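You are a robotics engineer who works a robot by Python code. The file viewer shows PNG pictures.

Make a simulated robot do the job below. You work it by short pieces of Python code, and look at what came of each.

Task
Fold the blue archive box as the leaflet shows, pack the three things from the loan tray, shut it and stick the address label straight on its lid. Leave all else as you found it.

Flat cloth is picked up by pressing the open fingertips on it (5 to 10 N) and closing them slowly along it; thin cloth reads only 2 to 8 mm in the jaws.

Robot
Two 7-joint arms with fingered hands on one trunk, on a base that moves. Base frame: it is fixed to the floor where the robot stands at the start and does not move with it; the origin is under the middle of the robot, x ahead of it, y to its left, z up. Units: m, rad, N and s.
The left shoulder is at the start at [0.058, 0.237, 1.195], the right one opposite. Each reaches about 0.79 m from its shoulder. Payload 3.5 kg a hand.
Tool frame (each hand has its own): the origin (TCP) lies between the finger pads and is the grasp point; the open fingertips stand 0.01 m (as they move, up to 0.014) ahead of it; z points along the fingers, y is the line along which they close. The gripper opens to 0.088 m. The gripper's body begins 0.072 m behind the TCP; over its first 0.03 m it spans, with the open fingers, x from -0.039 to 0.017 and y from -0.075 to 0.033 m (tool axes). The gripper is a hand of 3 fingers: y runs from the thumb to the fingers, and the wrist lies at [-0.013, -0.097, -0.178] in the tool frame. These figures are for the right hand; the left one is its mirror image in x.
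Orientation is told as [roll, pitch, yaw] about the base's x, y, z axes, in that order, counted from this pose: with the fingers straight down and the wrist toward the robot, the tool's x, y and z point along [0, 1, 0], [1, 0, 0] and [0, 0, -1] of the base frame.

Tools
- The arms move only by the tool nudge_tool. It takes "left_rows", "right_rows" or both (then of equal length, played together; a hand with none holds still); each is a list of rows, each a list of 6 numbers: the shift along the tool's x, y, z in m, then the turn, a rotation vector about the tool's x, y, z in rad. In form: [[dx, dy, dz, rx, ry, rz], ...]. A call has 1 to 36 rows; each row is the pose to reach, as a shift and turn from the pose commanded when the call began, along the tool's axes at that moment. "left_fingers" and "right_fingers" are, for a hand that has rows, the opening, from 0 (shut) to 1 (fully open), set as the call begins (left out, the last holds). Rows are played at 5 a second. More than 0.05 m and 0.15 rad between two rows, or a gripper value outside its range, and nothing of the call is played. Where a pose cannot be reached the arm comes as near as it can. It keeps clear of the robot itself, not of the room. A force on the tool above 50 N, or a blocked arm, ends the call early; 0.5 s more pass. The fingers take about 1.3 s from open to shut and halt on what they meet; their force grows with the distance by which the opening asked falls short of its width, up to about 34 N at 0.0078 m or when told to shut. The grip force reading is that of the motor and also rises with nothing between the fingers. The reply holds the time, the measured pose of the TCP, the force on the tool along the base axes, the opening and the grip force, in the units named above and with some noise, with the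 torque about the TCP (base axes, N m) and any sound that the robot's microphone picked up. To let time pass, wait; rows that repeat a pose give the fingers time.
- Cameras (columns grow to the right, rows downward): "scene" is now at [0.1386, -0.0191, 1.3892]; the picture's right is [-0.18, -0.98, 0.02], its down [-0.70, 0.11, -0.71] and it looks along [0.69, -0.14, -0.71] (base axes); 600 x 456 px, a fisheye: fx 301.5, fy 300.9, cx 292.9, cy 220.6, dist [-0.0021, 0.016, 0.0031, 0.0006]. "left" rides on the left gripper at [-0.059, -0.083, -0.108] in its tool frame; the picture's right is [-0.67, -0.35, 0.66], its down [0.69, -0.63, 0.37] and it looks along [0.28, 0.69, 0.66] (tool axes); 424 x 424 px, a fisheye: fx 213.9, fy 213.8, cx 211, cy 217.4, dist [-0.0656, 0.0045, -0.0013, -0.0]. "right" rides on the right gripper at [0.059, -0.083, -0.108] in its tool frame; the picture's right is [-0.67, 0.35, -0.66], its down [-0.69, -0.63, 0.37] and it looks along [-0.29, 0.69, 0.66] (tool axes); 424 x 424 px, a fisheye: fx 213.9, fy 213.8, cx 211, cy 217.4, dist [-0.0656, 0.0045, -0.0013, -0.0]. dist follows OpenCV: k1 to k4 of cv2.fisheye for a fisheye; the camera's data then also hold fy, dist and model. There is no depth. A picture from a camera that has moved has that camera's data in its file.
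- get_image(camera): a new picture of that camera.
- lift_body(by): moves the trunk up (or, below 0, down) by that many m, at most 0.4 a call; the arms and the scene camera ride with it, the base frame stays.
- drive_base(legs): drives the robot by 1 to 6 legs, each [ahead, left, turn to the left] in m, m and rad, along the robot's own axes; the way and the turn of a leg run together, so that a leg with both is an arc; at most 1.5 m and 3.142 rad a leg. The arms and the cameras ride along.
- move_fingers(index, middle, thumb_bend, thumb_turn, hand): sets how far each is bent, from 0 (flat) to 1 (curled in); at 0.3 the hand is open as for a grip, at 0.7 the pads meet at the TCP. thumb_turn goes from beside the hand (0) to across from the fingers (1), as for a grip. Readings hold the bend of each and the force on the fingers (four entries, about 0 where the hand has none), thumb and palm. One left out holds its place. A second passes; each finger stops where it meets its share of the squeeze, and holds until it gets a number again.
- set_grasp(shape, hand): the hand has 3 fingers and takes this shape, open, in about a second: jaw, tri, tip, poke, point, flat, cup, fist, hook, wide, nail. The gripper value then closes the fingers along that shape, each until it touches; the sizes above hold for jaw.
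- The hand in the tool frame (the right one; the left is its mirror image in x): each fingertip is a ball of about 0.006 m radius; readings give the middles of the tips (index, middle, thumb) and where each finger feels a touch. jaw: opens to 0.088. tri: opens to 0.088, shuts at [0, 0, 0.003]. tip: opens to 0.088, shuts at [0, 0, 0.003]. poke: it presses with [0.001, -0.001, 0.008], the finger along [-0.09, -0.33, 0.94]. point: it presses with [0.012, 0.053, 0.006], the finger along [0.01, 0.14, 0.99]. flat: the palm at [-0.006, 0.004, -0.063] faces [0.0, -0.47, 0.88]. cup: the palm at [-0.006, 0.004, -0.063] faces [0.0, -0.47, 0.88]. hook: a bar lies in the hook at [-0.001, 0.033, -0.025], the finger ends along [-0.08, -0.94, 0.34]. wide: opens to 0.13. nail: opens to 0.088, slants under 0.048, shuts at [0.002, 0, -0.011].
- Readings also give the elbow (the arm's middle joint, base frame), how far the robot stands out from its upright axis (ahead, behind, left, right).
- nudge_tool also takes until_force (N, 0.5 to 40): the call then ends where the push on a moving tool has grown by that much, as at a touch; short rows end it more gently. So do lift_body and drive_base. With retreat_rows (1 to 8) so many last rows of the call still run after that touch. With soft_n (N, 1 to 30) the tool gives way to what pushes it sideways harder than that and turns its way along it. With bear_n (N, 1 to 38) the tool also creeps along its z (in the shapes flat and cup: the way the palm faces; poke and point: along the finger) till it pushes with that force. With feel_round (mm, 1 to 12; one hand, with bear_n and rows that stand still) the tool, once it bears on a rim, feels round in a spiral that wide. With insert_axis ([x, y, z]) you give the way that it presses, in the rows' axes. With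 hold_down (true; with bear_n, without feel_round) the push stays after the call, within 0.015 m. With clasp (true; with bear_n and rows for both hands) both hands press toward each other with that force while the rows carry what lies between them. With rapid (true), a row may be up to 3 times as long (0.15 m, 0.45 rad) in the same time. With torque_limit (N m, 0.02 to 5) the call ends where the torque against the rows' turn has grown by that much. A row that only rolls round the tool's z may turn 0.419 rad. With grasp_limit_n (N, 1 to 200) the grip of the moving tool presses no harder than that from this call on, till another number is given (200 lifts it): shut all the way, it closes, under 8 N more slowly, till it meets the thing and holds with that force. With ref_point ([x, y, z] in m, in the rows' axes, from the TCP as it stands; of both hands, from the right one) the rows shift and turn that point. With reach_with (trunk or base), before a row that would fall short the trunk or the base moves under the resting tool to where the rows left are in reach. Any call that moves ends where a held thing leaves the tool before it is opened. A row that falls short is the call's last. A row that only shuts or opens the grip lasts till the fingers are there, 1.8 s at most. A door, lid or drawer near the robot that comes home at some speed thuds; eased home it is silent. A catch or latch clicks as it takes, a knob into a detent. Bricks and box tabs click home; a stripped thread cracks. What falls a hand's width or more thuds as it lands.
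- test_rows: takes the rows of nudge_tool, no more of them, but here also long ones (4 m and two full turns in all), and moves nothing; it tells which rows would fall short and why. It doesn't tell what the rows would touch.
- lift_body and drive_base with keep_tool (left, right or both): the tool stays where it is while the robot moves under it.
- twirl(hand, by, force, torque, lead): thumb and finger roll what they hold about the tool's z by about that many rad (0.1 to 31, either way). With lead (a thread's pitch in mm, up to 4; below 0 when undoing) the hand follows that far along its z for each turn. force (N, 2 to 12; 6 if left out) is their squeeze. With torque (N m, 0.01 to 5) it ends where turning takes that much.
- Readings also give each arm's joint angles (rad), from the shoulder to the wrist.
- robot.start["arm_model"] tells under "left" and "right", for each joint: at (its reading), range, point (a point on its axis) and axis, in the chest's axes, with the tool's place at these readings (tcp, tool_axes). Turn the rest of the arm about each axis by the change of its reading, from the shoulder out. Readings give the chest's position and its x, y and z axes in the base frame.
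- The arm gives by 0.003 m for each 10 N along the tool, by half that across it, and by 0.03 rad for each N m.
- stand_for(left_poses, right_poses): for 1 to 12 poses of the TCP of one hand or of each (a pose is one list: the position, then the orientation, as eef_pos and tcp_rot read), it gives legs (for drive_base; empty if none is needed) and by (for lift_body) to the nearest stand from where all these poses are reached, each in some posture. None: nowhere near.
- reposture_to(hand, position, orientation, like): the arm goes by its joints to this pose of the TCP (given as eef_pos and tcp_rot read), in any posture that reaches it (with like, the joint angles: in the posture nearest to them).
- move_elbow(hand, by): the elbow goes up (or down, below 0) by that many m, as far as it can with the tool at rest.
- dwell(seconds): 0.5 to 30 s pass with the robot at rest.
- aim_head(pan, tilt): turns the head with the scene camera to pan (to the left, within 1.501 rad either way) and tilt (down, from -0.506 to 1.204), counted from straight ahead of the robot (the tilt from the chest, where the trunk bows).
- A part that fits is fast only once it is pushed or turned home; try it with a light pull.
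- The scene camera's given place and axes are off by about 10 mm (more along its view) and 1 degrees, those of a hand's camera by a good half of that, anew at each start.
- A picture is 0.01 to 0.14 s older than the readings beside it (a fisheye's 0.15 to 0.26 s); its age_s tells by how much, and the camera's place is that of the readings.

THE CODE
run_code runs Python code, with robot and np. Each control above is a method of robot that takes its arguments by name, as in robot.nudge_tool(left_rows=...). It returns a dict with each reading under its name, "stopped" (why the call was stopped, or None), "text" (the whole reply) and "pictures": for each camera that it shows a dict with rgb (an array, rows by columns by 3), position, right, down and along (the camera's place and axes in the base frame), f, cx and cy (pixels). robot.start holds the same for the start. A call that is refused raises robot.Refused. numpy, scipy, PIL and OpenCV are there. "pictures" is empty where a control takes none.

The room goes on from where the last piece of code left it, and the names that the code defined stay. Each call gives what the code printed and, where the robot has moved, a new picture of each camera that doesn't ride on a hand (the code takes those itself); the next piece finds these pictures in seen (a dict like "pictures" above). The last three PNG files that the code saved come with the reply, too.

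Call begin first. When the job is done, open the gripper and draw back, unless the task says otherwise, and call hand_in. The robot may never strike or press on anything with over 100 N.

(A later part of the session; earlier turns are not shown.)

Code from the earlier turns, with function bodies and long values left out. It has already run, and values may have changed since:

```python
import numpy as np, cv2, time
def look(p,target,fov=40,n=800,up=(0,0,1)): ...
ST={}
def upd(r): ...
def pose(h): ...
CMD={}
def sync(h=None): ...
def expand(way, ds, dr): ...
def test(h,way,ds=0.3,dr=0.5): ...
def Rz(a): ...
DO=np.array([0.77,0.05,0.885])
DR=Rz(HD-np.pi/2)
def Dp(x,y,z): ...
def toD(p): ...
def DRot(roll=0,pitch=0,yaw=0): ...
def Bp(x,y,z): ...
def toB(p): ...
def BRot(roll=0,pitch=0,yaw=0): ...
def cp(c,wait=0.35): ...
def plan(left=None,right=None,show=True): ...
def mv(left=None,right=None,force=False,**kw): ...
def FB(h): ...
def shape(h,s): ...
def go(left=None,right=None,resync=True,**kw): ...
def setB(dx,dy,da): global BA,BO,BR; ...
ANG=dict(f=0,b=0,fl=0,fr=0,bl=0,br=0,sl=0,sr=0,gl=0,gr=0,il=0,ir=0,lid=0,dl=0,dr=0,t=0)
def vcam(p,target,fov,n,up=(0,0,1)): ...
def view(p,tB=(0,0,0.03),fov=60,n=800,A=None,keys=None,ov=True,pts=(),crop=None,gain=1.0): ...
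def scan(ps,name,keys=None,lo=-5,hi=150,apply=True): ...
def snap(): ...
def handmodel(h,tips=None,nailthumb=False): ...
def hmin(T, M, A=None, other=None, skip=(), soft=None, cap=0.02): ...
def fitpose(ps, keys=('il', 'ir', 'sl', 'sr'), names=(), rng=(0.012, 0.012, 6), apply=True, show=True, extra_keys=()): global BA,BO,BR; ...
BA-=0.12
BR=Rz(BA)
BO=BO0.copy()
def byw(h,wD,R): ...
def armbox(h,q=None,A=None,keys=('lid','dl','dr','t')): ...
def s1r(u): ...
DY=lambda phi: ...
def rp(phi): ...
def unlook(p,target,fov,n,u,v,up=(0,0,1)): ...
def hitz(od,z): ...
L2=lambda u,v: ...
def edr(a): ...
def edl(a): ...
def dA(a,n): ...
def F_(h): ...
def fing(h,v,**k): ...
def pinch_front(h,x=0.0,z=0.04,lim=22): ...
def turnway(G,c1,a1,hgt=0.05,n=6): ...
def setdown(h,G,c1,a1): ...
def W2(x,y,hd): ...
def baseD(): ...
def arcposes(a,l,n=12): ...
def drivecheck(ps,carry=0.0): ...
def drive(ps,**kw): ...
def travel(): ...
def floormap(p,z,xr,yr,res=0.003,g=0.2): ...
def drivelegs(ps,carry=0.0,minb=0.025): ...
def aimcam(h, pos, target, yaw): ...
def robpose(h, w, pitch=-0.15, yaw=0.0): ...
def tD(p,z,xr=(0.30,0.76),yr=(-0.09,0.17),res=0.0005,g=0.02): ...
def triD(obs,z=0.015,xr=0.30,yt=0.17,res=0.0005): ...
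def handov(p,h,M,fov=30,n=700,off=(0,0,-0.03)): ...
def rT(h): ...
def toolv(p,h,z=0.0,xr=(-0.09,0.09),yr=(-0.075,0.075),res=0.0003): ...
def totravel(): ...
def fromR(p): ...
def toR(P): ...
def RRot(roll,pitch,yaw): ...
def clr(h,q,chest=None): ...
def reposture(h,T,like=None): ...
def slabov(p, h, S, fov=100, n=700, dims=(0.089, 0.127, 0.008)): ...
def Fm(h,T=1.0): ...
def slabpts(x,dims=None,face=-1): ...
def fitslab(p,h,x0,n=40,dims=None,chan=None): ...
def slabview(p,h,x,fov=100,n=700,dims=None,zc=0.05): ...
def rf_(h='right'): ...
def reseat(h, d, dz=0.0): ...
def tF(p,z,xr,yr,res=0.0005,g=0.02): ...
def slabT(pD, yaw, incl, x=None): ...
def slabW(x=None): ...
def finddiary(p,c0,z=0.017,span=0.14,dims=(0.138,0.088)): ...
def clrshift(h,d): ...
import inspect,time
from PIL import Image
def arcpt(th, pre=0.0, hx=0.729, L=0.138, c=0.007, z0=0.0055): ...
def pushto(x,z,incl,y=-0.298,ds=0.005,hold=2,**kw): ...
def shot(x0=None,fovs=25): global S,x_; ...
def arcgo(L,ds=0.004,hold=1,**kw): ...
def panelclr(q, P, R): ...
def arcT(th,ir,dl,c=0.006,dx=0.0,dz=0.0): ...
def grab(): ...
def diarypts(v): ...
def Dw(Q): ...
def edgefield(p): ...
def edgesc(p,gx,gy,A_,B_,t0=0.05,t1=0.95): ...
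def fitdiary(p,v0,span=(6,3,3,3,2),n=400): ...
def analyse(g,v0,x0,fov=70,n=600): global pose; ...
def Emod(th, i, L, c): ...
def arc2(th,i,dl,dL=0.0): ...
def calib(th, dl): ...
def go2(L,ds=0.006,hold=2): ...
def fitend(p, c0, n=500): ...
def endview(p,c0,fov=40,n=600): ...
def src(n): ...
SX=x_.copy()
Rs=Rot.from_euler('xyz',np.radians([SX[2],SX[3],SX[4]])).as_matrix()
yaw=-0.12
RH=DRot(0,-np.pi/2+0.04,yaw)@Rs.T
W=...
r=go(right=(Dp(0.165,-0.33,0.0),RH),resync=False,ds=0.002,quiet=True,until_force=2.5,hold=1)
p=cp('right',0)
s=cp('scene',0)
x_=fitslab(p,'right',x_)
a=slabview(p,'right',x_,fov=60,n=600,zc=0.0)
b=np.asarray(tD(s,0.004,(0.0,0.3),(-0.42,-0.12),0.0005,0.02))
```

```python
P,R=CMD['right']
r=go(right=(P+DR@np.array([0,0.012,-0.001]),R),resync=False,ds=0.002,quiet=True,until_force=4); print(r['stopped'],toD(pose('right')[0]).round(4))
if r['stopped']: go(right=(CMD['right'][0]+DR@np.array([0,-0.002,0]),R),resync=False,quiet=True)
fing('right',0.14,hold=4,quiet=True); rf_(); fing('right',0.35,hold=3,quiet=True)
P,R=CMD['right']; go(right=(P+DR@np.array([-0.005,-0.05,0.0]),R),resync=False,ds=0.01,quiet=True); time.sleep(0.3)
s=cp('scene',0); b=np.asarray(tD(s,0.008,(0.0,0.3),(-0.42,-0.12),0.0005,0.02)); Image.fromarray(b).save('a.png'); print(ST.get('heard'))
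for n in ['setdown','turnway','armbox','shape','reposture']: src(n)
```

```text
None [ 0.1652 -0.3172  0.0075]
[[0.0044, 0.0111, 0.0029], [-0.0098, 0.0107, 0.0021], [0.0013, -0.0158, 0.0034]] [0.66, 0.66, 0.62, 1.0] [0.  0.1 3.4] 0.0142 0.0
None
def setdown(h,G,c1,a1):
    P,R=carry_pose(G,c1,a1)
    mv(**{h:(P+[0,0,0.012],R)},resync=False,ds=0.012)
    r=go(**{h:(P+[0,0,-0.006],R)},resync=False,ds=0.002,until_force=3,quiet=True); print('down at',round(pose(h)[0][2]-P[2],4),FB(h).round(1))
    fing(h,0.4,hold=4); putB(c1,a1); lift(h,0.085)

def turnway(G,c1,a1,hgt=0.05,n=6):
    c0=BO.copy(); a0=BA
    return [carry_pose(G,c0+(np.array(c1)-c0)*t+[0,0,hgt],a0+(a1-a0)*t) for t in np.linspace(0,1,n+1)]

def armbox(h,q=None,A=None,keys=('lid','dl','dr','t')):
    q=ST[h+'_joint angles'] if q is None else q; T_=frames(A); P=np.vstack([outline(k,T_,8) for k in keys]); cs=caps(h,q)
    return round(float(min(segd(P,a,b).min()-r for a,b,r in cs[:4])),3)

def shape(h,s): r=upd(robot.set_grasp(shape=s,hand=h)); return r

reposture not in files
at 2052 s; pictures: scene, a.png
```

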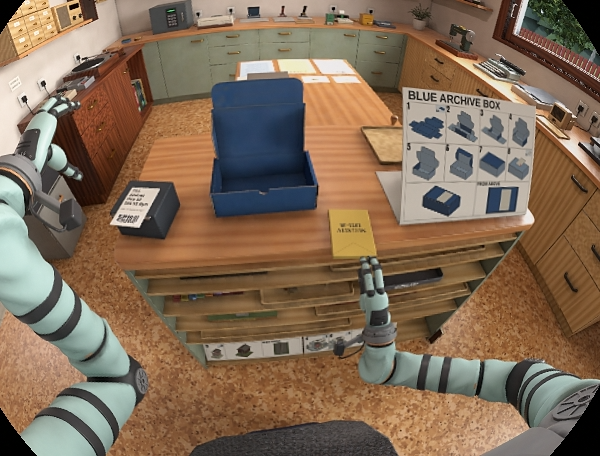

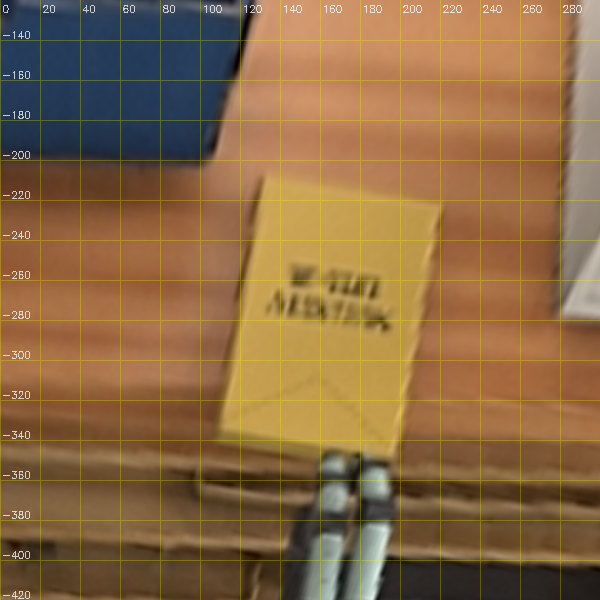

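```python
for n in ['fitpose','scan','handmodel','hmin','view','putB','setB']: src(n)
print(BO,toD(BO),BA-0.265,{k:round(float(np.degrees(v)) if abs(v)<7 else v,1) for k,v in ANG.items()})
```

```text
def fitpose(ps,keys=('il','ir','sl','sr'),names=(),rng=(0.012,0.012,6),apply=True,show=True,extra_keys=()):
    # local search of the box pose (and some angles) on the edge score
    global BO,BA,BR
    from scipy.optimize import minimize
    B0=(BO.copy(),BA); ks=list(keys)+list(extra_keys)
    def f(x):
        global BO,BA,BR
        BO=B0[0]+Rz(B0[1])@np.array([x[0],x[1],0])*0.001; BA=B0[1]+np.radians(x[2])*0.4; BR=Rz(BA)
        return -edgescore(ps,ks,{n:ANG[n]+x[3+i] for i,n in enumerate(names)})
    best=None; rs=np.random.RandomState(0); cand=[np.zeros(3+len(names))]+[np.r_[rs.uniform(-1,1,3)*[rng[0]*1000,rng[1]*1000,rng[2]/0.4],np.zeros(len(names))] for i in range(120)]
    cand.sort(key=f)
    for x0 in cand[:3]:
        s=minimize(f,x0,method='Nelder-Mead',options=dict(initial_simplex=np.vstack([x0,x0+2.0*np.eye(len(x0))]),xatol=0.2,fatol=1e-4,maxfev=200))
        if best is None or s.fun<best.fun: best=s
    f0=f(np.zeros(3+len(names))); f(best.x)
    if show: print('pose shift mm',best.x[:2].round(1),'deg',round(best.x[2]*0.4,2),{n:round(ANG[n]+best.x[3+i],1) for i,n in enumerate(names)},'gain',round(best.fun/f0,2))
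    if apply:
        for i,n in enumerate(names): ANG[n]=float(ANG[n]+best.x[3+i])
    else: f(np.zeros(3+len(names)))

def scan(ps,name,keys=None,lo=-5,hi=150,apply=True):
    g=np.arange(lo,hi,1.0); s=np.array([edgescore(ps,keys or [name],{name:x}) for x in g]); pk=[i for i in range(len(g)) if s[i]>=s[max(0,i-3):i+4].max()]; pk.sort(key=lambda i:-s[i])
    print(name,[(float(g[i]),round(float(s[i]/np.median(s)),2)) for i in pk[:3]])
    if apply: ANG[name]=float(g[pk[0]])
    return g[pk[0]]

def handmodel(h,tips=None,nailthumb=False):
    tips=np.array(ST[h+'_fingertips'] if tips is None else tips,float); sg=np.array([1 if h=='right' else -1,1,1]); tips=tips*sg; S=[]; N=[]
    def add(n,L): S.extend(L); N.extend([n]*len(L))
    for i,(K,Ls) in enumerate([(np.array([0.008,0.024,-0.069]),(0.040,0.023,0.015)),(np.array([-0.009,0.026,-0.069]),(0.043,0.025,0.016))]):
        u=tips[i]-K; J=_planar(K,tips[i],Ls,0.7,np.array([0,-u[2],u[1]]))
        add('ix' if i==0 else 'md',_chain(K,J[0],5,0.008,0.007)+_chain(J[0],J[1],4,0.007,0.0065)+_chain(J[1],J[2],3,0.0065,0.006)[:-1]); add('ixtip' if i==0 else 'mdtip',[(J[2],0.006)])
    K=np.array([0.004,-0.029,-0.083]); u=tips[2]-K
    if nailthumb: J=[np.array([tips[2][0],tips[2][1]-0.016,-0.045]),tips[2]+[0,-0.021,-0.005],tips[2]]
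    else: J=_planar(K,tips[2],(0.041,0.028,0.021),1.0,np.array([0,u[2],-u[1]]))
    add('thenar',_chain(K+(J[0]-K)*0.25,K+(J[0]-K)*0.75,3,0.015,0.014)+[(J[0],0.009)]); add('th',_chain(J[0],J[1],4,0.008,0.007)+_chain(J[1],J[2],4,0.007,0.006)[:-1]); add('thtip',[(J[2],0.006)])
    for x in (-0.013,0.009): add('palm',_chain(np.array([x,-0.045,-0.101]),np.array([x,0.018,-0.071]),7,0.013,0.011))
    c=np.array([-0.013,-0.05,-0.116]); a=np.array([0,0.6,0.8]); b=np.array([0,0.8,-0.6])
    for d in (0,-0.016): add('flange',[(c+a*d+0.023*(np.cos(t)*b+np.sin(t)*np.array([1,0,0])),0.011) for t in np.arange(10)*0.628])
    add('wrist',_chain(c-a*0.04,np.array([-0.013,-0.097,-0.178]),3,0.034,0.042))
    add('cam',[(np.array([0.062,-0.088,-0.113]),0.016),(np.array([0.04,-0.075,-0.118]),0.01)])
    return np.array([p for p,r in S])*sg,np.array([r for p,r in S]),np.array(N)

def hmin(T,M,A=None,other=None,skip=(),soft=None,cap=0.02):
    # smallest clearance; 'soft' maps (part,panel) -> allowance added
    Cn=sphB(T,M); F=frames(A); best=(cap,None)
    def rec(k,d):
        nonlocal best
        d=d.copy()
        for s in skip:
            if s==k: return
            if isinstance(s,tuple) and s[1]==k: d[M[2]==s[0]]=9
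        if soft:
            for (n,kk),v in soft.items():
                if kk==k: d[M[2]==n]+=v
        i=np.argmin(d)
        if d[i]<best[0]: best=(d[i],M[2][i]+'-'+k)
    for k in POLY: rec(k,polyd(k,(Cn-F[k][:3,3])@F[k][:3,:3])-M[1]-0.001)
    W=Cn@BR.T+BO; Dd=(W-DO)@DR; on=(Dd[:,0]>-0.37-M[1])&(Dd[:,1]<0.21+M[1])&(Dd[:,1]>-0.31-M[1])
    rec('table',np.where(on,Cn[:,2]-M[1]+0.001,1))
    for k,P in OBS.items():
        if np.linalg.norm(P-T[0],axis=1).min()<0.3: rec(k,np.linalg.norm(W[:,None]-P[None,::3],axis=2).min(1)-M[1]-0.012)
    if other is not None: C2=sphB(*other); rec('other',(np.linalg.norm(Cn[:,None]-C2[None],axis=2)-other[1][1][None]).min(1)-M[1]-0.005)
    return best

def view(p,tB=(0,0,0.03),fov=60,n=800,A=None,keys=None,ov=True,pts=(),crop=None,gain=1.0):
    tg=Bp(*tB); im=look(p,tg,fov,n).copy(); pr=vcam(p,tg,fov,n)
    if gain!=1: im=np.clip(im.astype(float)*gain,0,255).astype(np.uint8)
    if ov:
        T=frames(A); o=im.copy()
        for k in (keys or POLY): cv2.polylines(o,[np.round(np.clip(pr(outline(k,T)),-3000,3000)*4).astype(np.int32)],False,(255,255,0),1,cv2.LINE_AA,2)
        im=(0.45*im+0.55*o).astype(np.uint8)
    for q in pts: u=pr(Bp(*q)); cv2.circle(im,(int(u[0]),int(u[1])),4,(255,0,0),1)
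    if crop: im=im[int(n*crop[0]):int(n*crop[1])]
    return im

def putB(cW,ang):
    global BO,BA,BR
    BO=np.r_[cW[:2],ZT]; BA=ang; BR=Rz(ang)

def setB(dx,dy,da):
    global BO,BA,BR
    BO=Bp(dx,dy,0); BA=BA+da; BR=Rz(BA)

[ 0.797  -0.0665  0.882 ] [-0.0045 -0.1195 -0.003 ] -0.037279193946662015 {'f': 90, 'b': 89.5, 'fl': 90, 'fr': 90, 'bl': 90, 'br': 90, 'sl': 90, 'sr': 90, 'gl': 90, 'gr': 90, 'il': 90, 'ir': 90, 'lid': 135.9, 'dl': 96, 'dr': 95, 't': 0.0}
at 2052 s; pictures: none, as the robot has not moved
```

```python
P,R=CMD['right']
W=[(P+DR@np.array([0,-0.02,0.05]),R),(Dp(0.16,-0.35,0.11),DRot(0,-1.1,-0.1)),(Dp(0.155,-0.31,0.15),DRot(0,-0.6,-0.05)),(Dp(0.13,-0.22,0.17),DRot(0,-0.1,0.1))]
mv(right=W,ds=0.03,dr=0.13,quiet=True)
shape('right','wide')
r=upd(robot.drive_base(legs=[[0.08,0,0]],keep_tool='right')); sync(); print(r['stopped'],baseD())
r=upd(robot.lift_body(by=0.05,keep_tool='right')); sync(); print(r['stopped'],ST['right_joint angles'])
mv(right=(Dp(0.05,-0.19,0.16),DRot(0,0.15,0.1)),quiet=True,hold=1)
S=snap(); ANG['lid']=0.0
Image.fromarray(np.hstack([view(S[0],(0,0,0.08),50,600,gain=1.3),view(S[2],(0,0,0.03),90,600,gain=1.5)])).save('a.png')
```

```text
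None [-0.044 -0.731  1.577]
None [0.85, 0.817, -0.497, 2.07, 1.311, -1.972, 1.494]
at 2064 s; pictures: scene, a.png
```

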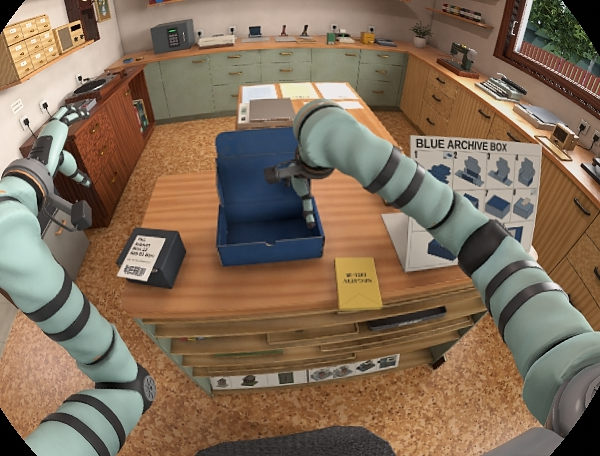

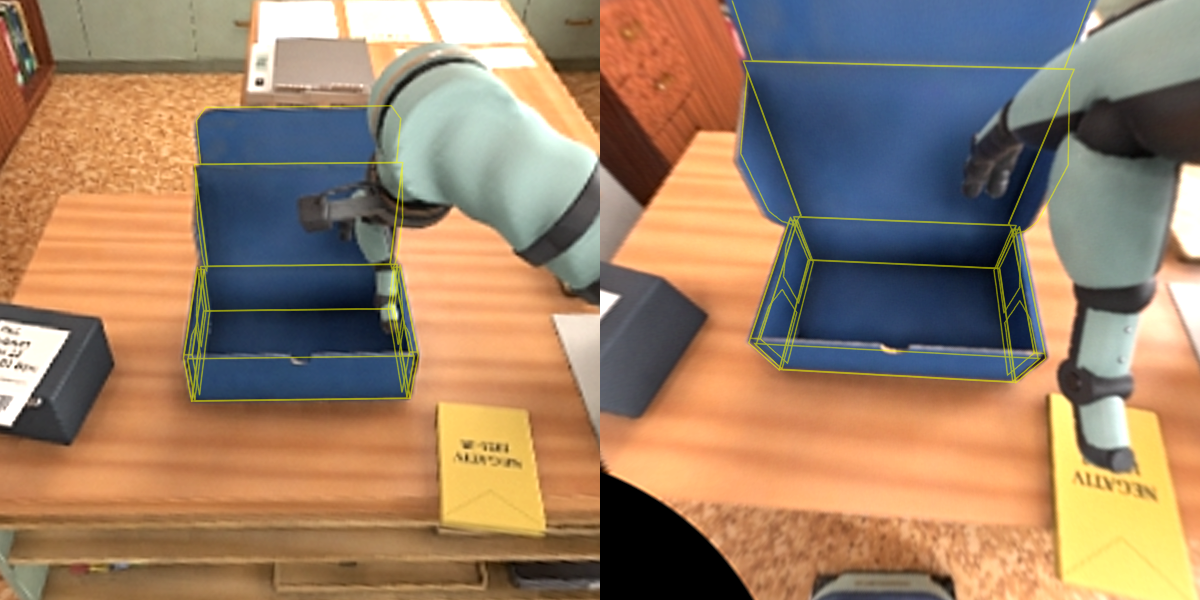

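```python
fitpose([S[2],S[0]],keys=('il','ir','sl','sr','f','b'),names=('f',),rng=(0.004,0.004,1.5))
for n_ in ('lid','dl','dr'): scan([S[2],S[0]],n_,lo=ANG[n_]-20,hi=ANG[n_]+15)
open('h36.py','w').write('''
def fitrect(ps,v0,dims,z,n=300,span=(5,5,4)):
    # top face of a flat item: centre x,y (mm, D), angle of long side (deg)
    from scipy.optimize import minimize
    E=[edgefield(p) for p in ps]; v0=np.array(v0,float)
    def pts(v): return DO+(np.array([(-dims[0]/2,-dims[1]/2,0),(dims[0]/2,-dims[1]/2,0),(dims[0]/2,dims[1]/2,0),(-dims[0]/2,dims[1]/2,0)])@Rz(np.radians(v[2])).T+[v[0]*0.001,v[1]*0.001,z])@DR.T
    def sc(v):
        Q=pts(v); return -sum(edgesc(p,gx,gy,Q[a],Q[(a+1)%4]) for p,(gx,gy) in zip(ps,E) for a in range(4))
    rs=np.random.RandomState(1); cand=sorted([v0]+[v0+rs.uniform(-1,1,3)*span for i in range(n)],key=sc); best=None
    for c in cand[:3]:
        s=minimize(sc,c,method='Nelder-Mead',options=dict(initial_simplex=np.vstack([c,c+1.0*np.eye(3)]),maxfev=200,xatol=0.1,fatol=1e-4))
        if best is None or s.fun<best.fun: best=s
    return best.x,pts(best.x)
def rectview(p,Q,fov=45,n=500,gain=1.0):
    tg=Q.mean(0); up=DR[:,1]; im=np.clip(look(p,tg,fov,n,up)*gain,0,255).astype(np.uint8); pr=vcam(p,tg,fov,n,up)
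    cv2.polylines(im,[np.round(pr(Q)).astype(np.int32)],True,(255,0,0),1); return im
''')
exec(open('h36.py').read())
for p in (S[2],S[0]): ve,Q=fitrect([p],(164,-277,80.2),(0.127,0.089),0.005); print(ve.round(1))
ve,Q=fitrect([S[2]],(164,-277,80.2),(0.127,0.089),0.005)
rf_(); 
tips=[[0.005,0.0525,0.002],[-0.009,0.0525,0.003],[0,-0.0525,0.001]]; M=handmodel('right',tips); print(M[0][:,1].max(),(M[0][:,1]+M[1]).max(),(M[0][:,1]-M[1])[M[0][:,2]>-0.06].min())
for pt in (0,-0.08,-0.15):
  for dy in (0,-0.002,-0.004): print(pt,dy,hmin((Bp(0,dy,0.011),BRot(0,pt,0)),M,skip=('table','base')))
Image.fromarray(np.hstack([rectview(S[2],Q),view(S[2],(0,0,0.03),70,500,gain=1.5)])).save('a.png')
```

```text
pose shift mm [0.7 1. ] deg -1.0 {'f': np.float64(92.2)} gain 1.02
lid [(13.0, 1.13), (1.0, 1.08)]
dl [(94.0, 1.26)]
dr [(109.0, 1.08), (95.0, 1.08)]
[ 166.7 -275.8   80.5]
[ 164.9 -281.1   79.6]
[[0.0062, 0.07, -0.0121], [-0.0088, 0.0709, -0.0114], [0.0001, -0.0706, -0.013]] [0.13, 0.15, 0.0, 1.0] [0.  0.1 0. ] 0.129 0.2
0.05764942295476103 0.06414942295476103 -0.0614921133597011
0 0 (np.float64(0.0025524403131604277), 'md-b')
0 -0.002 (np.float64(0.001813071744309773), 'th-f')
0 -0.004 (np.float64(-0.0001854489042278605), 'th-f')
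-0.08 0 (np.float64(0.0018446191256316696), 'thenar-f')
-0.08 -0.002 (np.float64(-0.00015390152290595), 'thenar-f')
-0.08 -0.004 (np.float64(-0.0021524221714435835), 'thenar-f')
-0.15 0 (np.float64(-0.0015701385555620248), 'thenar-f')
-0.15 -0.002 (np.float64(-0.003568659204099641), 'thenar-f')
-0.15 -0.004 (np.float64(-0.005567179852637276), 'thenar-f')
at 2064 s; pictures: a.png
```

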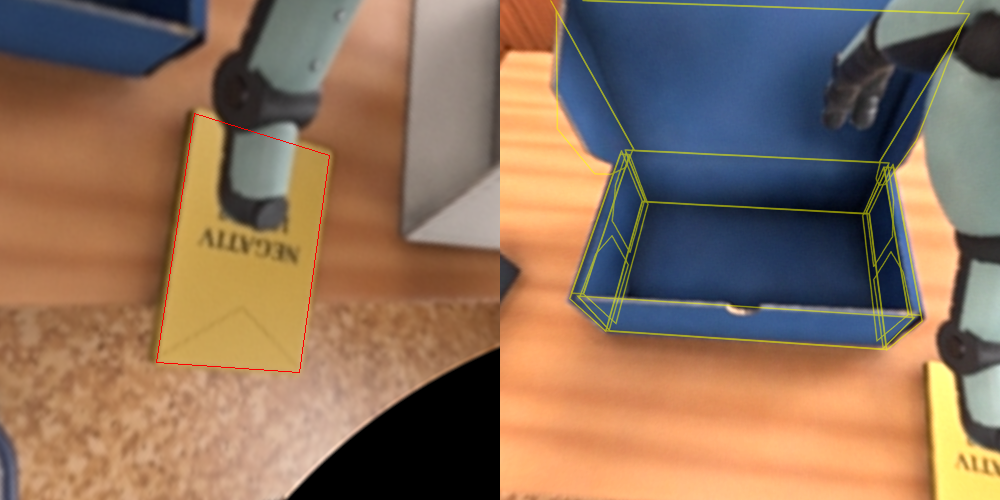

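```python
ANG['lid']=1.0; ANG['dr']=95.0; ANG['f']=90.0; setB(0,0,np.radians(0.5))
ce=np.array([0.1662,-0.2768]); ye=np.radians(80.3); RE=DRot(0,0,ye)
W=[(Dp(0.10,-0.24,0.15),DRot(0,0.05,0.6)),(Dp(ce[0],ce[1],0.10),DRot(0,0,1.1)),(Dp(ce[0],ce[1],0.035),RE)]
plan(right=W); mv(right=W,ds=0.03,rf=0.78,quiet=True,hold=1); rf_(); print(ST['right_joint angles'],clr('right',ST['right_joint angles']))
S=snap(); ve,Q=fitrect([S[2]],(166.2,-276.8,80.3),(0.127,0.089),0.005); print(ve.round(1))
Image.fromarray(np.hstack([rectview(S[2],Q,70,600),rectview(S[0],Q,25,600)])).save('a.png')
```

```text
right {'ik': 0.0, 'leaflet': 0.062, 'holder': 0.283, 'table': 0.087} q [ 0.53  0.72 -0.28  1.7   1.91 -1.78 -0.31] elbow [ 0.39 -0.4   0.14]
arm-arm 0.228
[[0.0051, 0.0565, -0.0015], [-0.0086, 0.0557, -0.0009], [-0.0002, -0.057, -0.0018]] [0.25, 0.26, 0.1, 0.97] [0.1 0.  0. ] 0.0977 0.2
[0.524, 0.717, -0.267, 1.712, 1.904, -1.796, -0.302] {'leaflet': np.float64(0.06434310062318874), 'holder': np.float64(0.34907541466478603), 'table': np.float64(0.09038257199826141)}
[ 161.6 -276.    80.6]
at 2070 s; pictures: scene, a.png
```

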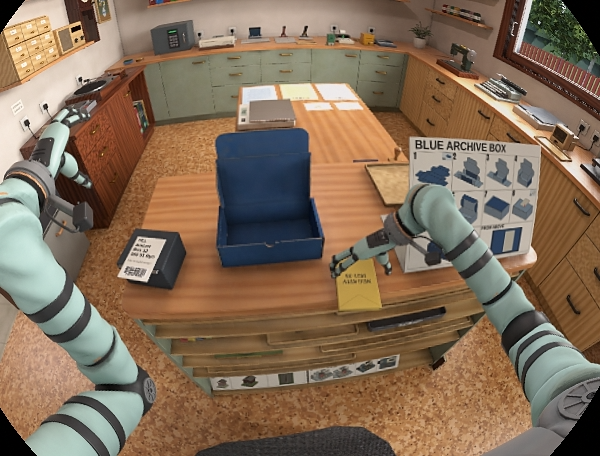

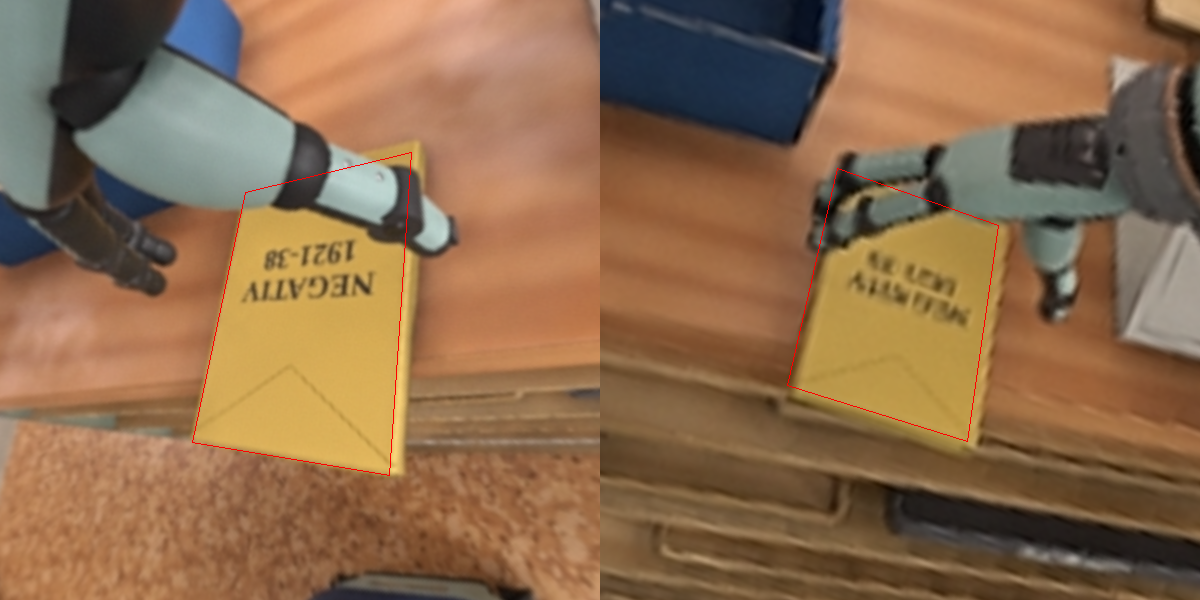

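```python
ce=np.array([0.1645,-0.2765])
go(right=(Dp(ce[0],ce[1],0.012),RE),resync=False,ds=0.006,quiet=True,until_force=3)
r=go(right=(Dp(ce[0],ce[1],-0.006),RE),resync=False,ds=0.002,quiet=True,until_force=2.5); z=toD(pose('right')[0])[2]; print(r['stopped'] is not None,round(z,4),toD(CMD['right'][0]).round(4))
go(right=(Dp(ce[0],ce[1],z+0.0025),RE),resync=False,quiet=True)
fing('right',0.45,hold=5,grasp_limit_n=17,quiet=True); rf_(); print(ST['right_ft_force'],toD(pose('right')[0]).round(4))
```

```text
True 0.001 [ 0.1652 -0.2747  0.001 ]
[[0.0048, 0.0479, 0.0027], [-0.0102, 0.0477, 0.0034], [0.0, -0.05, 0.0008]] [0.32, 0.33, 0.3, 0.97] [10.1  8.2 17.7] 0.0841 17.1
[-0.7, -0.9, 4.3] [ 0.1626 -0.2764  0.0051]
at 2078 s; pictures: scene
```

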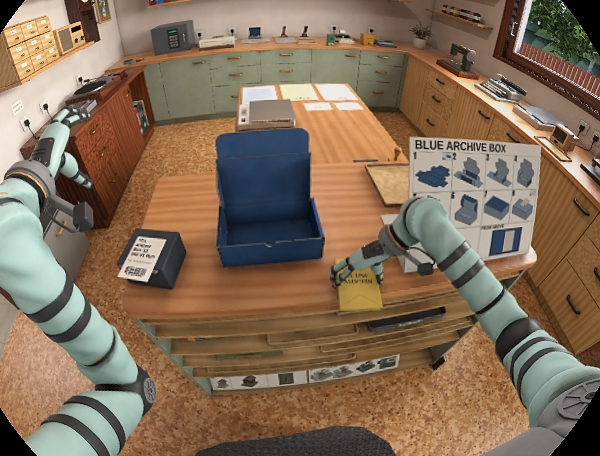

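```python
open('h36.py','a').write('''
def packway(ztop,bx=0.0,by=0.0,zc=0.095):
    P,R=CMD['right']; b=toB(P); y0=np.arctan2((BR.T@R[:,1])[1],(BR.T@R[:,1])[0])-np.pi/2
    return [(P+[0,0,0.012],R),(Bp(b[0]-0.005,b[1]+0.012,0.05),BRot(0,0,y0*0.95)),(Bp(b[0]-0.02,b[1]+0.02,zc),BRot(0,0,y0*0.8)),(Bp(0.07,-0.105,zc+0.005),BRot(0,0,y0*0.4)),(Bp(bx+0.01,-0.06,zc+0.005),BRot(0,0,y0*0.08)),(Bp(bx,by-0.004,zc),BRot(0,0,0)),(Bp(bx,by,0.075),BRot(0,0,0))]
''')
exec(open('h36.py').read())
W=packway(0.011); plan(right=W+[(Bp(0,0,0.011),BRot(0,0,0))]); M=handmodel('right')
print([(round(hmin(T,M,skip=('table',))[0],3),hmin(T,M,skip=('table',))[1]) for T in expand({'right':W},0.02,0.1)['right']][::2])
```

```text
right {'ik': 0.0, 'leaflet': 0.056, 'holder': 0.136, 'table': 0.06} q [ 1.    0.23 -0.72  1.12  0.72 -1.49  1.33] elbow [ 0.21 -0.3   0.18]
arm-arm 0.209
[(0.02, None), (0.02, None), (0.02, None), (0.02, None), (0.02, None), (0.02, None), (0.02, None), (0.02, None), (0.02, None), (0.02, None), (np.float64(0.008), 'md-lid')]
at 2078 s; pictures: none, as the robot has not moved
```

```python
r=go(right=W,resync=False,ds=0.022,dr=0.14,quiet=True); print(r['stopped'],ST['right_width'])
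if not r['stopped']:
    p1=cp('right',0)
    r=go(right=(Bp(0,0,0.022),BRot(0,0,0)),resync=False,ds=0.008,until_force=3,quiet=True); print(r['stopped'],toB(pose('right')[0]),FB('right').round(1))
    if not r['stopped']:
        r=go(right=(Bp(0,0,0.004),BRot(0,0,0)),resync=False,ds=0.003,until_force=2.5,quiet=True); print(r['stopped'],toB(pose('right')[0]),FB('right').round(1))
rf_(); S=snap()
Image.fromarray(np.hstack([view(S[0],(0,0,0.04),35,600,gain=1.3,ov=False),view(S[2],(0,0,0.03),100,600,gain=1.5)])).save('a.png')
```

```text
None 0.0833
None [-0.0005 -0.0009  0.0213] [ 0.7  1.3 -1.2]
stopped in row 5 (right hand): the force on the tool changed by as much as was asked; the commanded pose now lies on the row's line, as far along as the tool got [ 0.0004 -0.0001  0.0137] [-0.1  1.1  0.9]
[[0.0056, 0.0483, 0.0022], [-0.01, 0.0477, 0.0038], [0.0, -0.0486, 0.0022]] [0.31, 0.32, 0.3, 0.97] [ 8.3 10.5 17.8] 0.0868 17.3
at 2089 s; pictures: scene, a.png
```

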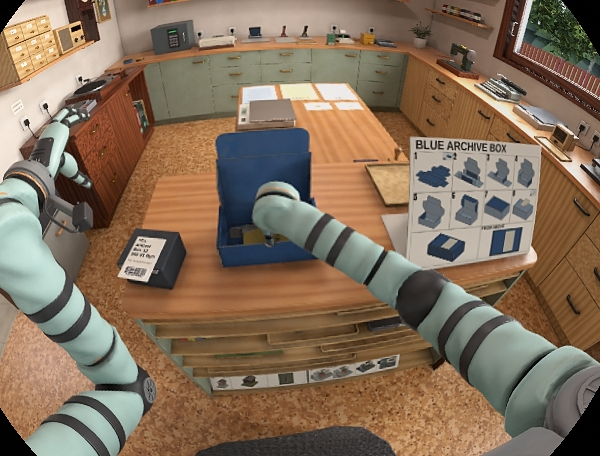

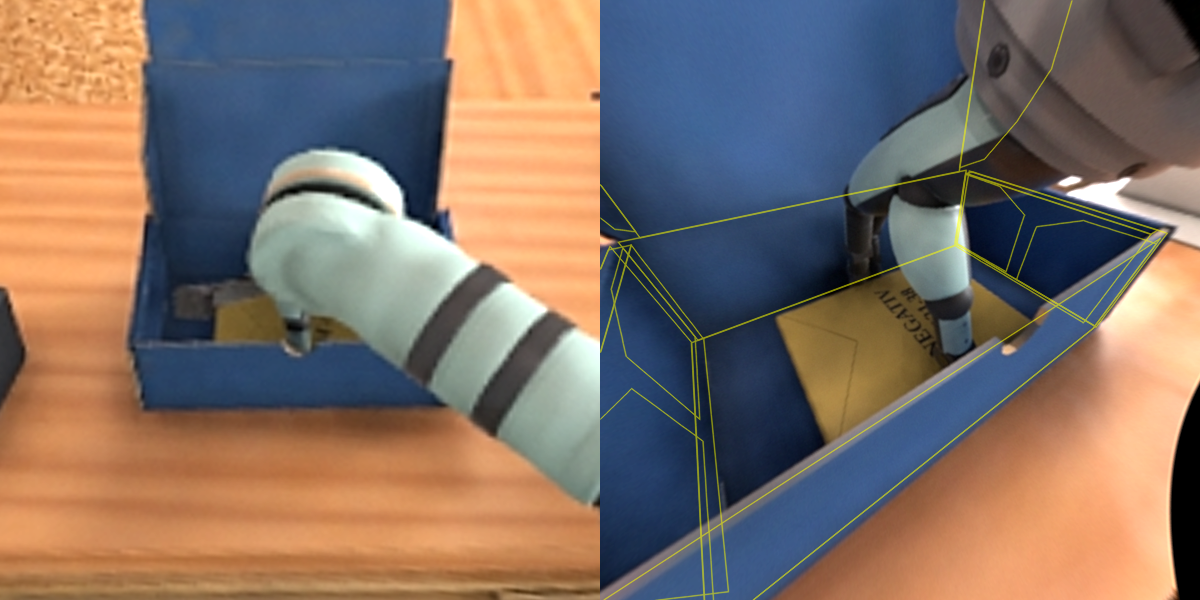

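```python
fing('right',0.745,hold=4,quiet=True); rf_(); print(FB('right').round(1))
r=go(right=(Bp(0,-0.001,0.085),BRot(0,0,0)),resync=False,ds=0.008,until_force=4,quiet=True); print(r['stopped'])
if not r['stopped']: go(right=(Bp(0.03,-0.06,0.16),BRot(0,0.1,0.05)),resync=False,quiet=True,hold=1)
S=snap()
Image.fromarray(np.hstack([view(S[0],(0,0,0.04),35,600,gain=1.3),view(S[2],(0,0,0.03),80,600,gain=1.5)])).save('a.png')
```

```text
[[0.0047, 0.0548, 0.0005], [-0.0091, 0.0547, 0.0011], [-0.0001, -0.0537, -0.0014]] [0.28, 0.27, 0.38, 0.97] [0.  0.6 0. ] 0.0965 0.0
[-0.6 -0.1 -0.2]
None
at 2099 s; pictures: scene, a.png
```

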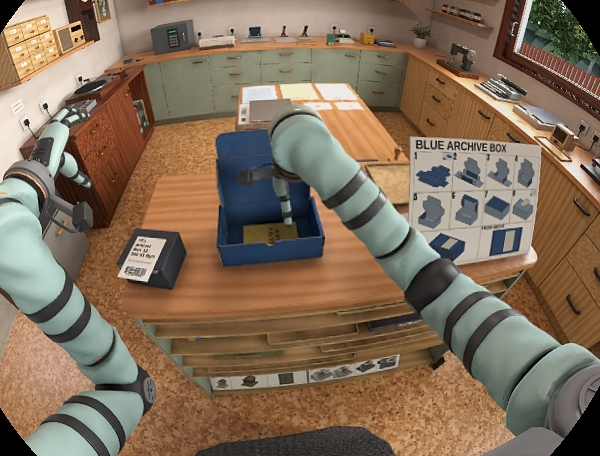

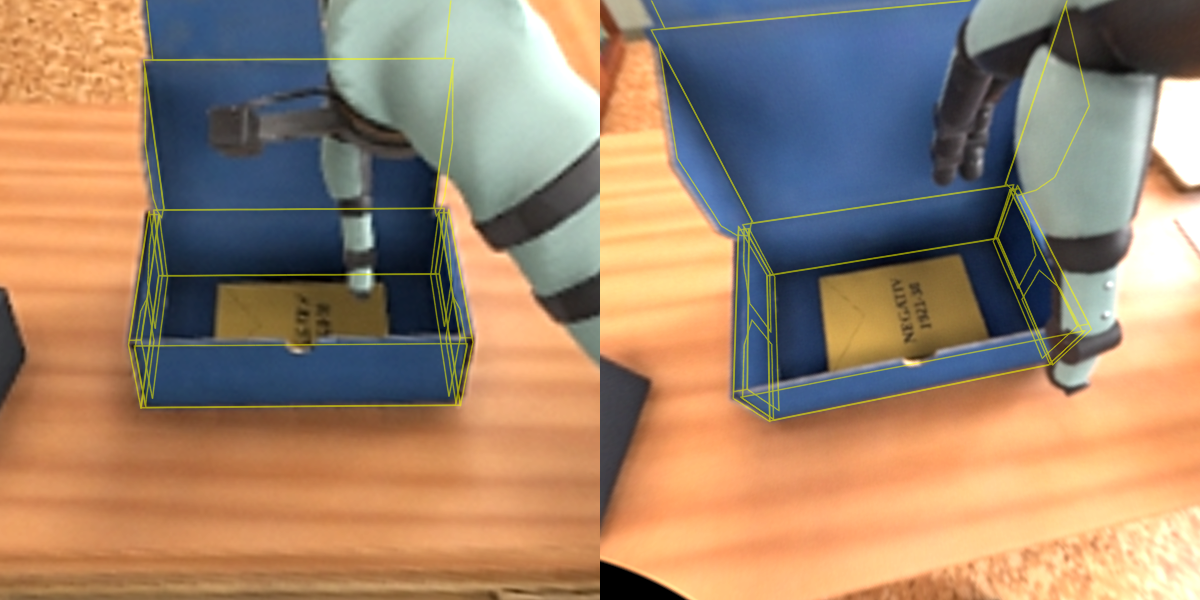

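```python
go(right=(Bp(0.08,-0.14,0.20),BRot(0,0.0,0.0)),resync=False,quiet=True)
r=upd(robot.drive_base(legs=[[-0.15,0,0]])); sync(); print(baseD(),r['stopped'])
r=upd(robot.lift_body(by=ST['trunk travel left (down, up)'][1])); sync(); shape('right','jaw')
mv(right=robpose('right',(0.30,-0.22,0.41),-0.15),left=robpose('left',(0.31,0.24,0.55),-0.9),rf=0.5,quiet=True)
ps=[W2(0.6,-0.92,np.pi/2),W2(1.05,-0.88,2.45),W2(1.107,-0.66,np.pi-0.03)]
for o in drivecheck(ps,0.0): print(o)
```

```text
[-0.042 -0.879  1.584] None
{'leaflet': 0.268, 'holder': 0.426, 'box': 0.322, 'base': 0.276}
{'leaflet': 0.272, 'holder': 0.742, 'box': 0.531, 'base': 0.249}
{'leaflet': 0.204, 'holder': 0.934, 'box': 0.641, 'base': 0.136}
at 2109 s; pictures: scene
```

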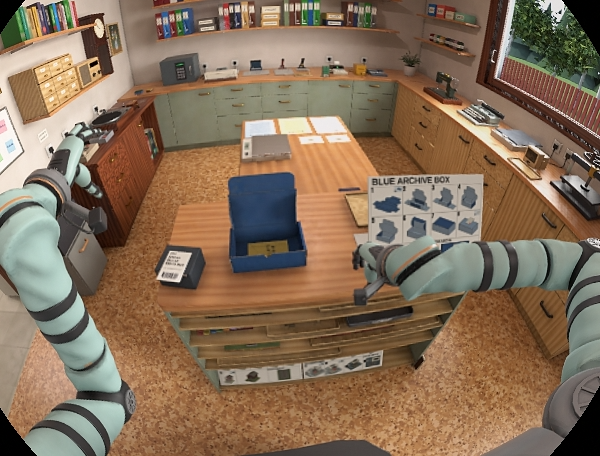

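```python
r=drive(ps); upd(robot.aim_head(pan=-1.0,tilt=1.1))
YD=np.pi/2-0.047
W=[(Dp(0.74,-0.47,0.12),DRot(0,0,YD)),(Dp(0.78,-0.44,0.0),DRot(0,0.1,YD)),(Dp(0.80,-0.42,-0.10),DRot(0,0.15,YD))]
plan(right=W); print(test('right',W,0.03,0.14).split('\n')[0][:300])
```

```text
base D [ 1.121 -0.682 -3.206] None
right {'ik': 0.0, 'leaflet': 0.109, 'holder': 0.952, 'table': 0.079} q [ 0.48  0.77 -1.44  1.44  0.3  -0.82  1.75] elbow [ 1.01 -0.09  0.3 ]
arm-arm 0.339
every row is in reach
at 2121 s; pictures: scene
```

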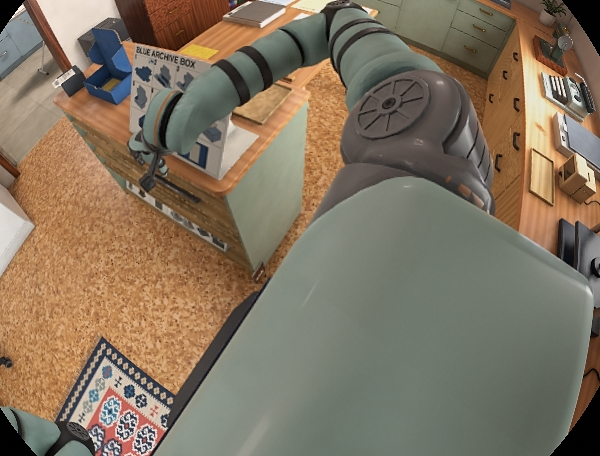

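```python
r=drive([W2(1.107,-0.655,np.pi-0.03)])
W=[(Dp(0.75,-0.48,0.12),DRot(0,0,YD)),(Dp(0.79,-0.44,0.0),DRot(0,0.1,YD)),(Dp(0.81,-0.40,-0.10),DRot(0,0.15,YD))]
mv(right=W,quiet=True)
for by in (-0.2,-0.13,-0.125):
    by=max(by,ST['trunk travel left (down, up)'][0])
    r=upd(robot.lift_body(by=by)); sync(); c=clr('right',ST['right_joint angles'])
    print(r['stopped'],toD(pose('right')[0]).round(3),toD(np.array(ST['right_elbow'])).round(3),round(c['table'],3),round(c['leaflet'],3),ST['right_joint angles'],toD(pose('left')[0]).round(2))
    if r['stopped'] or c['table']<0.05: break
```

```text
base D [ 1.109 -0.652 -3.168] None
None [ 0.81  -0.403 -0.298] [ 1.089 -0.253  0.035] 0.069 0.172 [-0.019, 0.62, -0.71, 1.651, 0.216, -0.941, 1.187] [ 0.59 -0.87  0.32]
None [ 0.81  -0.403 -0.428] [ 1.137 -0.319 -0.122] 0.068 0.258 [-0.187, 0.342, -0.307, 1.819, 0.195, -0.93, 0.709] [ 0.56 -0.87  0.13]
None [ 0.811 -0.404 -0.552] [ 1.146 -0.361 -0.25 ] 0.069 0.213 [-0.229, 0.188, -0.145, 2.054, 0.204, -0.913, 0.476] [ 0.52 -0.87 -0.14]
at 2135 s; pictures: scene
```

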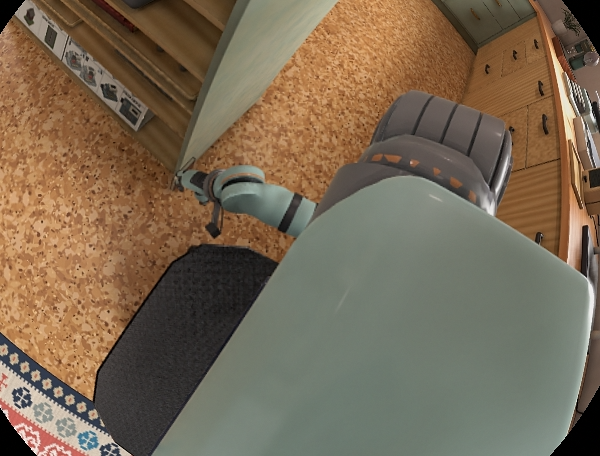

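```python
def Fp(x,y,z): return Dp(x,y,z-0.885)
for roll in (0,0.12,-0.12):
    Rg=DRot(roll,0,YD); print(roll,'tool z in D',(DR.T@Rg[:,2]).round(2))
    Wt=[(Fp(0.77,-0.36,0.24),DRot(0,0.1,YD)),(Fp(0.735,-0.341,0.17),Rg),(Fp(0.735,-0.341,0.112),Rg),(Fp(0.733,-0.376,0.114),Rg)]
    print(test('right',Wt,0.012,0.14).split('\n')[0][:330])
r=go(right=[(Fp(0.79,-0.36,0.26),DRot(0,0.15,YD)),(Fp(0.775,-0.345,0.20),DRot(0,0.15,YD))],ds=0.02,rf=0.45,quiet=True,hold=1,until_force=5); print(r['stopped'])
S=snap(); p=S[2]; tg=Dw([0.735,-0.31,0.10]); im=np.clip(look(p,tg,55,700)*1.5,0,255).astype(np.uint8); pr=vcam(p,tg,55,700,(0,0,1)); im2=im.copy()
Q=Dw(diarypts((90,724,5,-303,-2.6))); cv2.polylines(im2,[np.round(pr(Q[[2,3,7,6]])).astype(np.int32),np.round(pr(Q[[4,5,6,7]])).astype(np.int32)],True,(0,255,0),1)
Image.fromarray(np.hstack([im,im2])).save('a.png')
```

```text
0 tool z in D [ 0.  0. -1.]
every row is in reach
0.12 tool z in D [-0.01 -0.12 -0.99]
right hand would fall short: row 22 (row 22: the arm is stretched; short by 0.005 m and 0.0 rad; another posture of the arm reaches the last pose; with reach_with the robot looks for a place from which the rows are in reach)
-0.12 tool z in D [ 0.01  0.12 -0.99]
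every row is in reach
None
at 2145 s; pictures: scene, a.png
```

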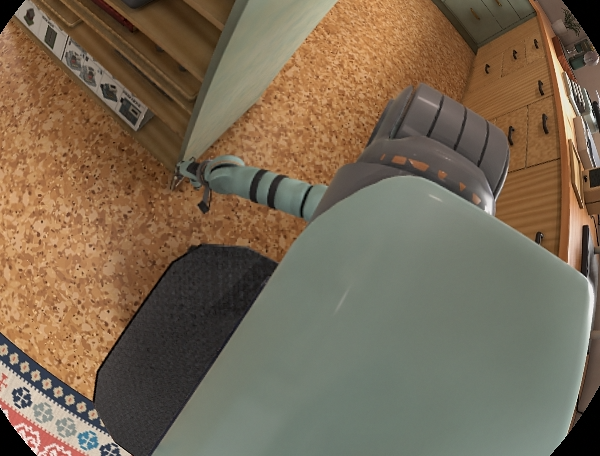

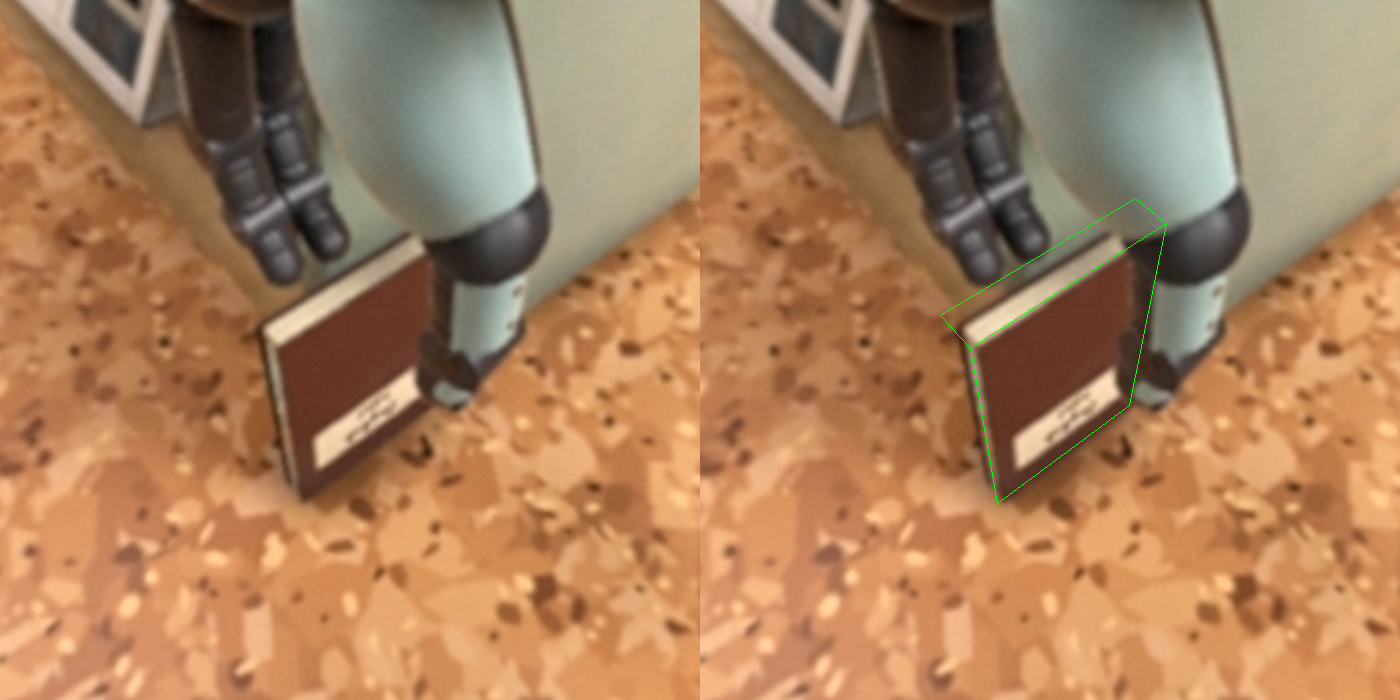

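```python
Rg=DRot(-0.12,0,YD)
r=go(right=[(Fp(0.75,-0.35,0.18),DRot(-0.08,0.05,YD)),(Fp(0.733,-0.347,0.16),Rg)],resync=False,ds=0.01,rf=0.38,quiet=True,until_force=4); print(r['stopped'])
r=go(right=(Fp(0.733,-0.346,0.119),Rg),resync=False,ds=0.005,quiet=True,until_force=2.5,hold=1); print(r['stopped'],(toD(pose('right')[0])+[0,0,0.885]).round(4)); rf_()
if not r['stopped']:
    r=go(right=(Fp(0.7335,-0.332,0.119),Rg),resync=False,ds=0.0015,quiet=True,until_force=1.8); print(r['stopped'],(toD(pose('right')[0])+[0,0,0.885]).round(4)); rf_()
S=snap(); p=S[2]; tg=Dw([0.735,-0.33,0.11]); im=np.clip(look(p,tg,55,700)*1.5,0,255).astype(np.uint8)
Image.fromarray(im).save('a.png')
```

```text
None
None [ 0.7337 -0.3447  0.1175]
[[0.0041, 0.0217, 0.0029], [-0.009, 0.0232, 0.0035], [0.0007, -0.0229, 0.0016]] [0.55, 0.55, 0.55, 1.0] [0.  0.1 0. ] 0.0329 0.0
stopped in row 10 (right hand): the force on the tool changed by as much as was asked; the commanded pose now lies on the row's line, as far along as the tool got [ 0.7327 -0.3324  0.1173]
[[0.0041, 0.0217, 0.0029], [-0.0082, 0.0232, 0.0027], [0.0007, -0.0229, 0.0016]] [0.55, 0.54, 0.54, 1.0] [0.1 2.  0. ] 0.0346 0.1
at 2155 s; pictures: scene, a.png
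```

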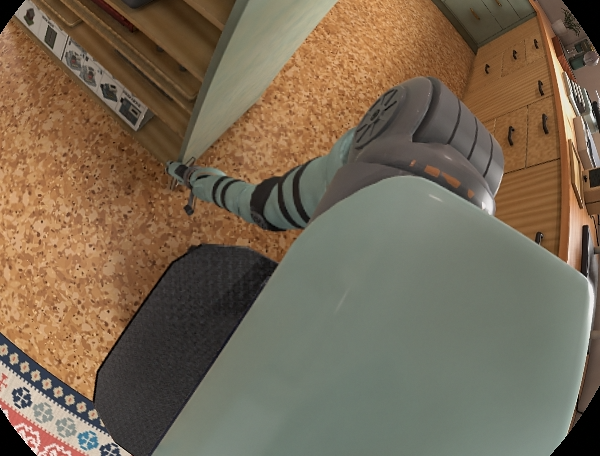

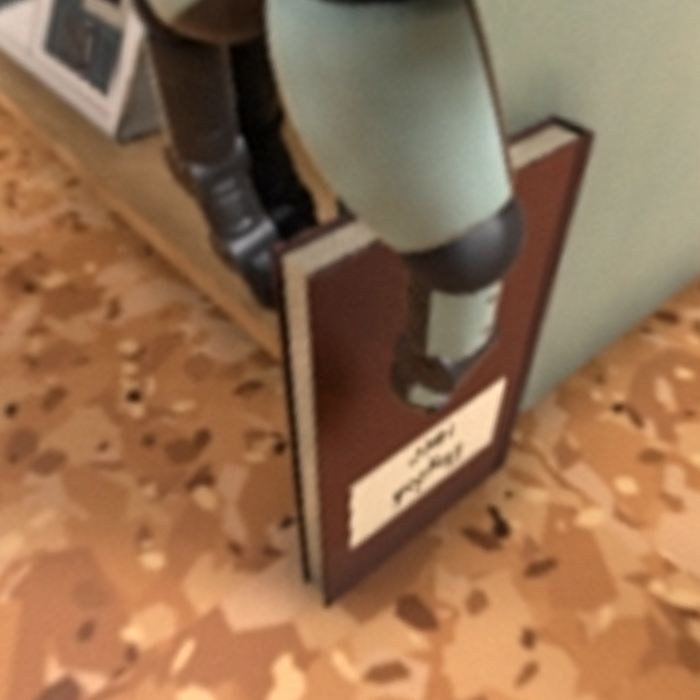

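```python
go(right=(Fp(0.7337,-0.3355,0.1185),Rg),resync=False,ds=0.003,quiet=True)
fing('right',0.02,hold=6,grasp_limit_n=14,quiet=True); rf_(); print((np.array(ST['right_ft_force'])@DR).round(1))
if ST['right_width']>0.006:
    P,R=CMD['right']; dv=DR@np.array([-0.047,-1,0])
    r=go(right=[(P+DR@np.array([0.0015,0,0.002]),R),(P+DR@np.array([0.0015,0,0.002])+dv*0.034,R)],resync=False,ds=0.004,quiet=True,hold=1,until_force=6); print(r['stopped']); rf_()
S=snap(); p=S[2]; tg=Dw([0.735,-0.35,0.10]); im=np.clip(look(p,tg,60,600)*1.5,0,255).astype(np.uint8); b=np.clip(look(S[0],tg,16,600)*1.3,0,255).astype(np.uint8)
Image.fromarray(np.hstack([im,b])).save('a.png')
```

```text
[[0.0036, 0.0087, 0.003], [-0.0089, 0.0098, 0.0027], [-0.0005, -0.0109, 0.0022]] [0.67, 0.67, 0.66, 1.0] [ 8.4  4.4 12.7] 0.0083 13.5
[ 0.1 -0.  -0.3]
None
[[0.0036, 0.0087, 0.003], [-0.01, 0.009, 0.0029], [-0.0005, -0.0109, 0.0022]] [0.67, 0.67, 0.65, 1.0] [ 8.3  4.2 12.7] 0.0088 13.9
at 2164 s; pictures: scene, a.png
```

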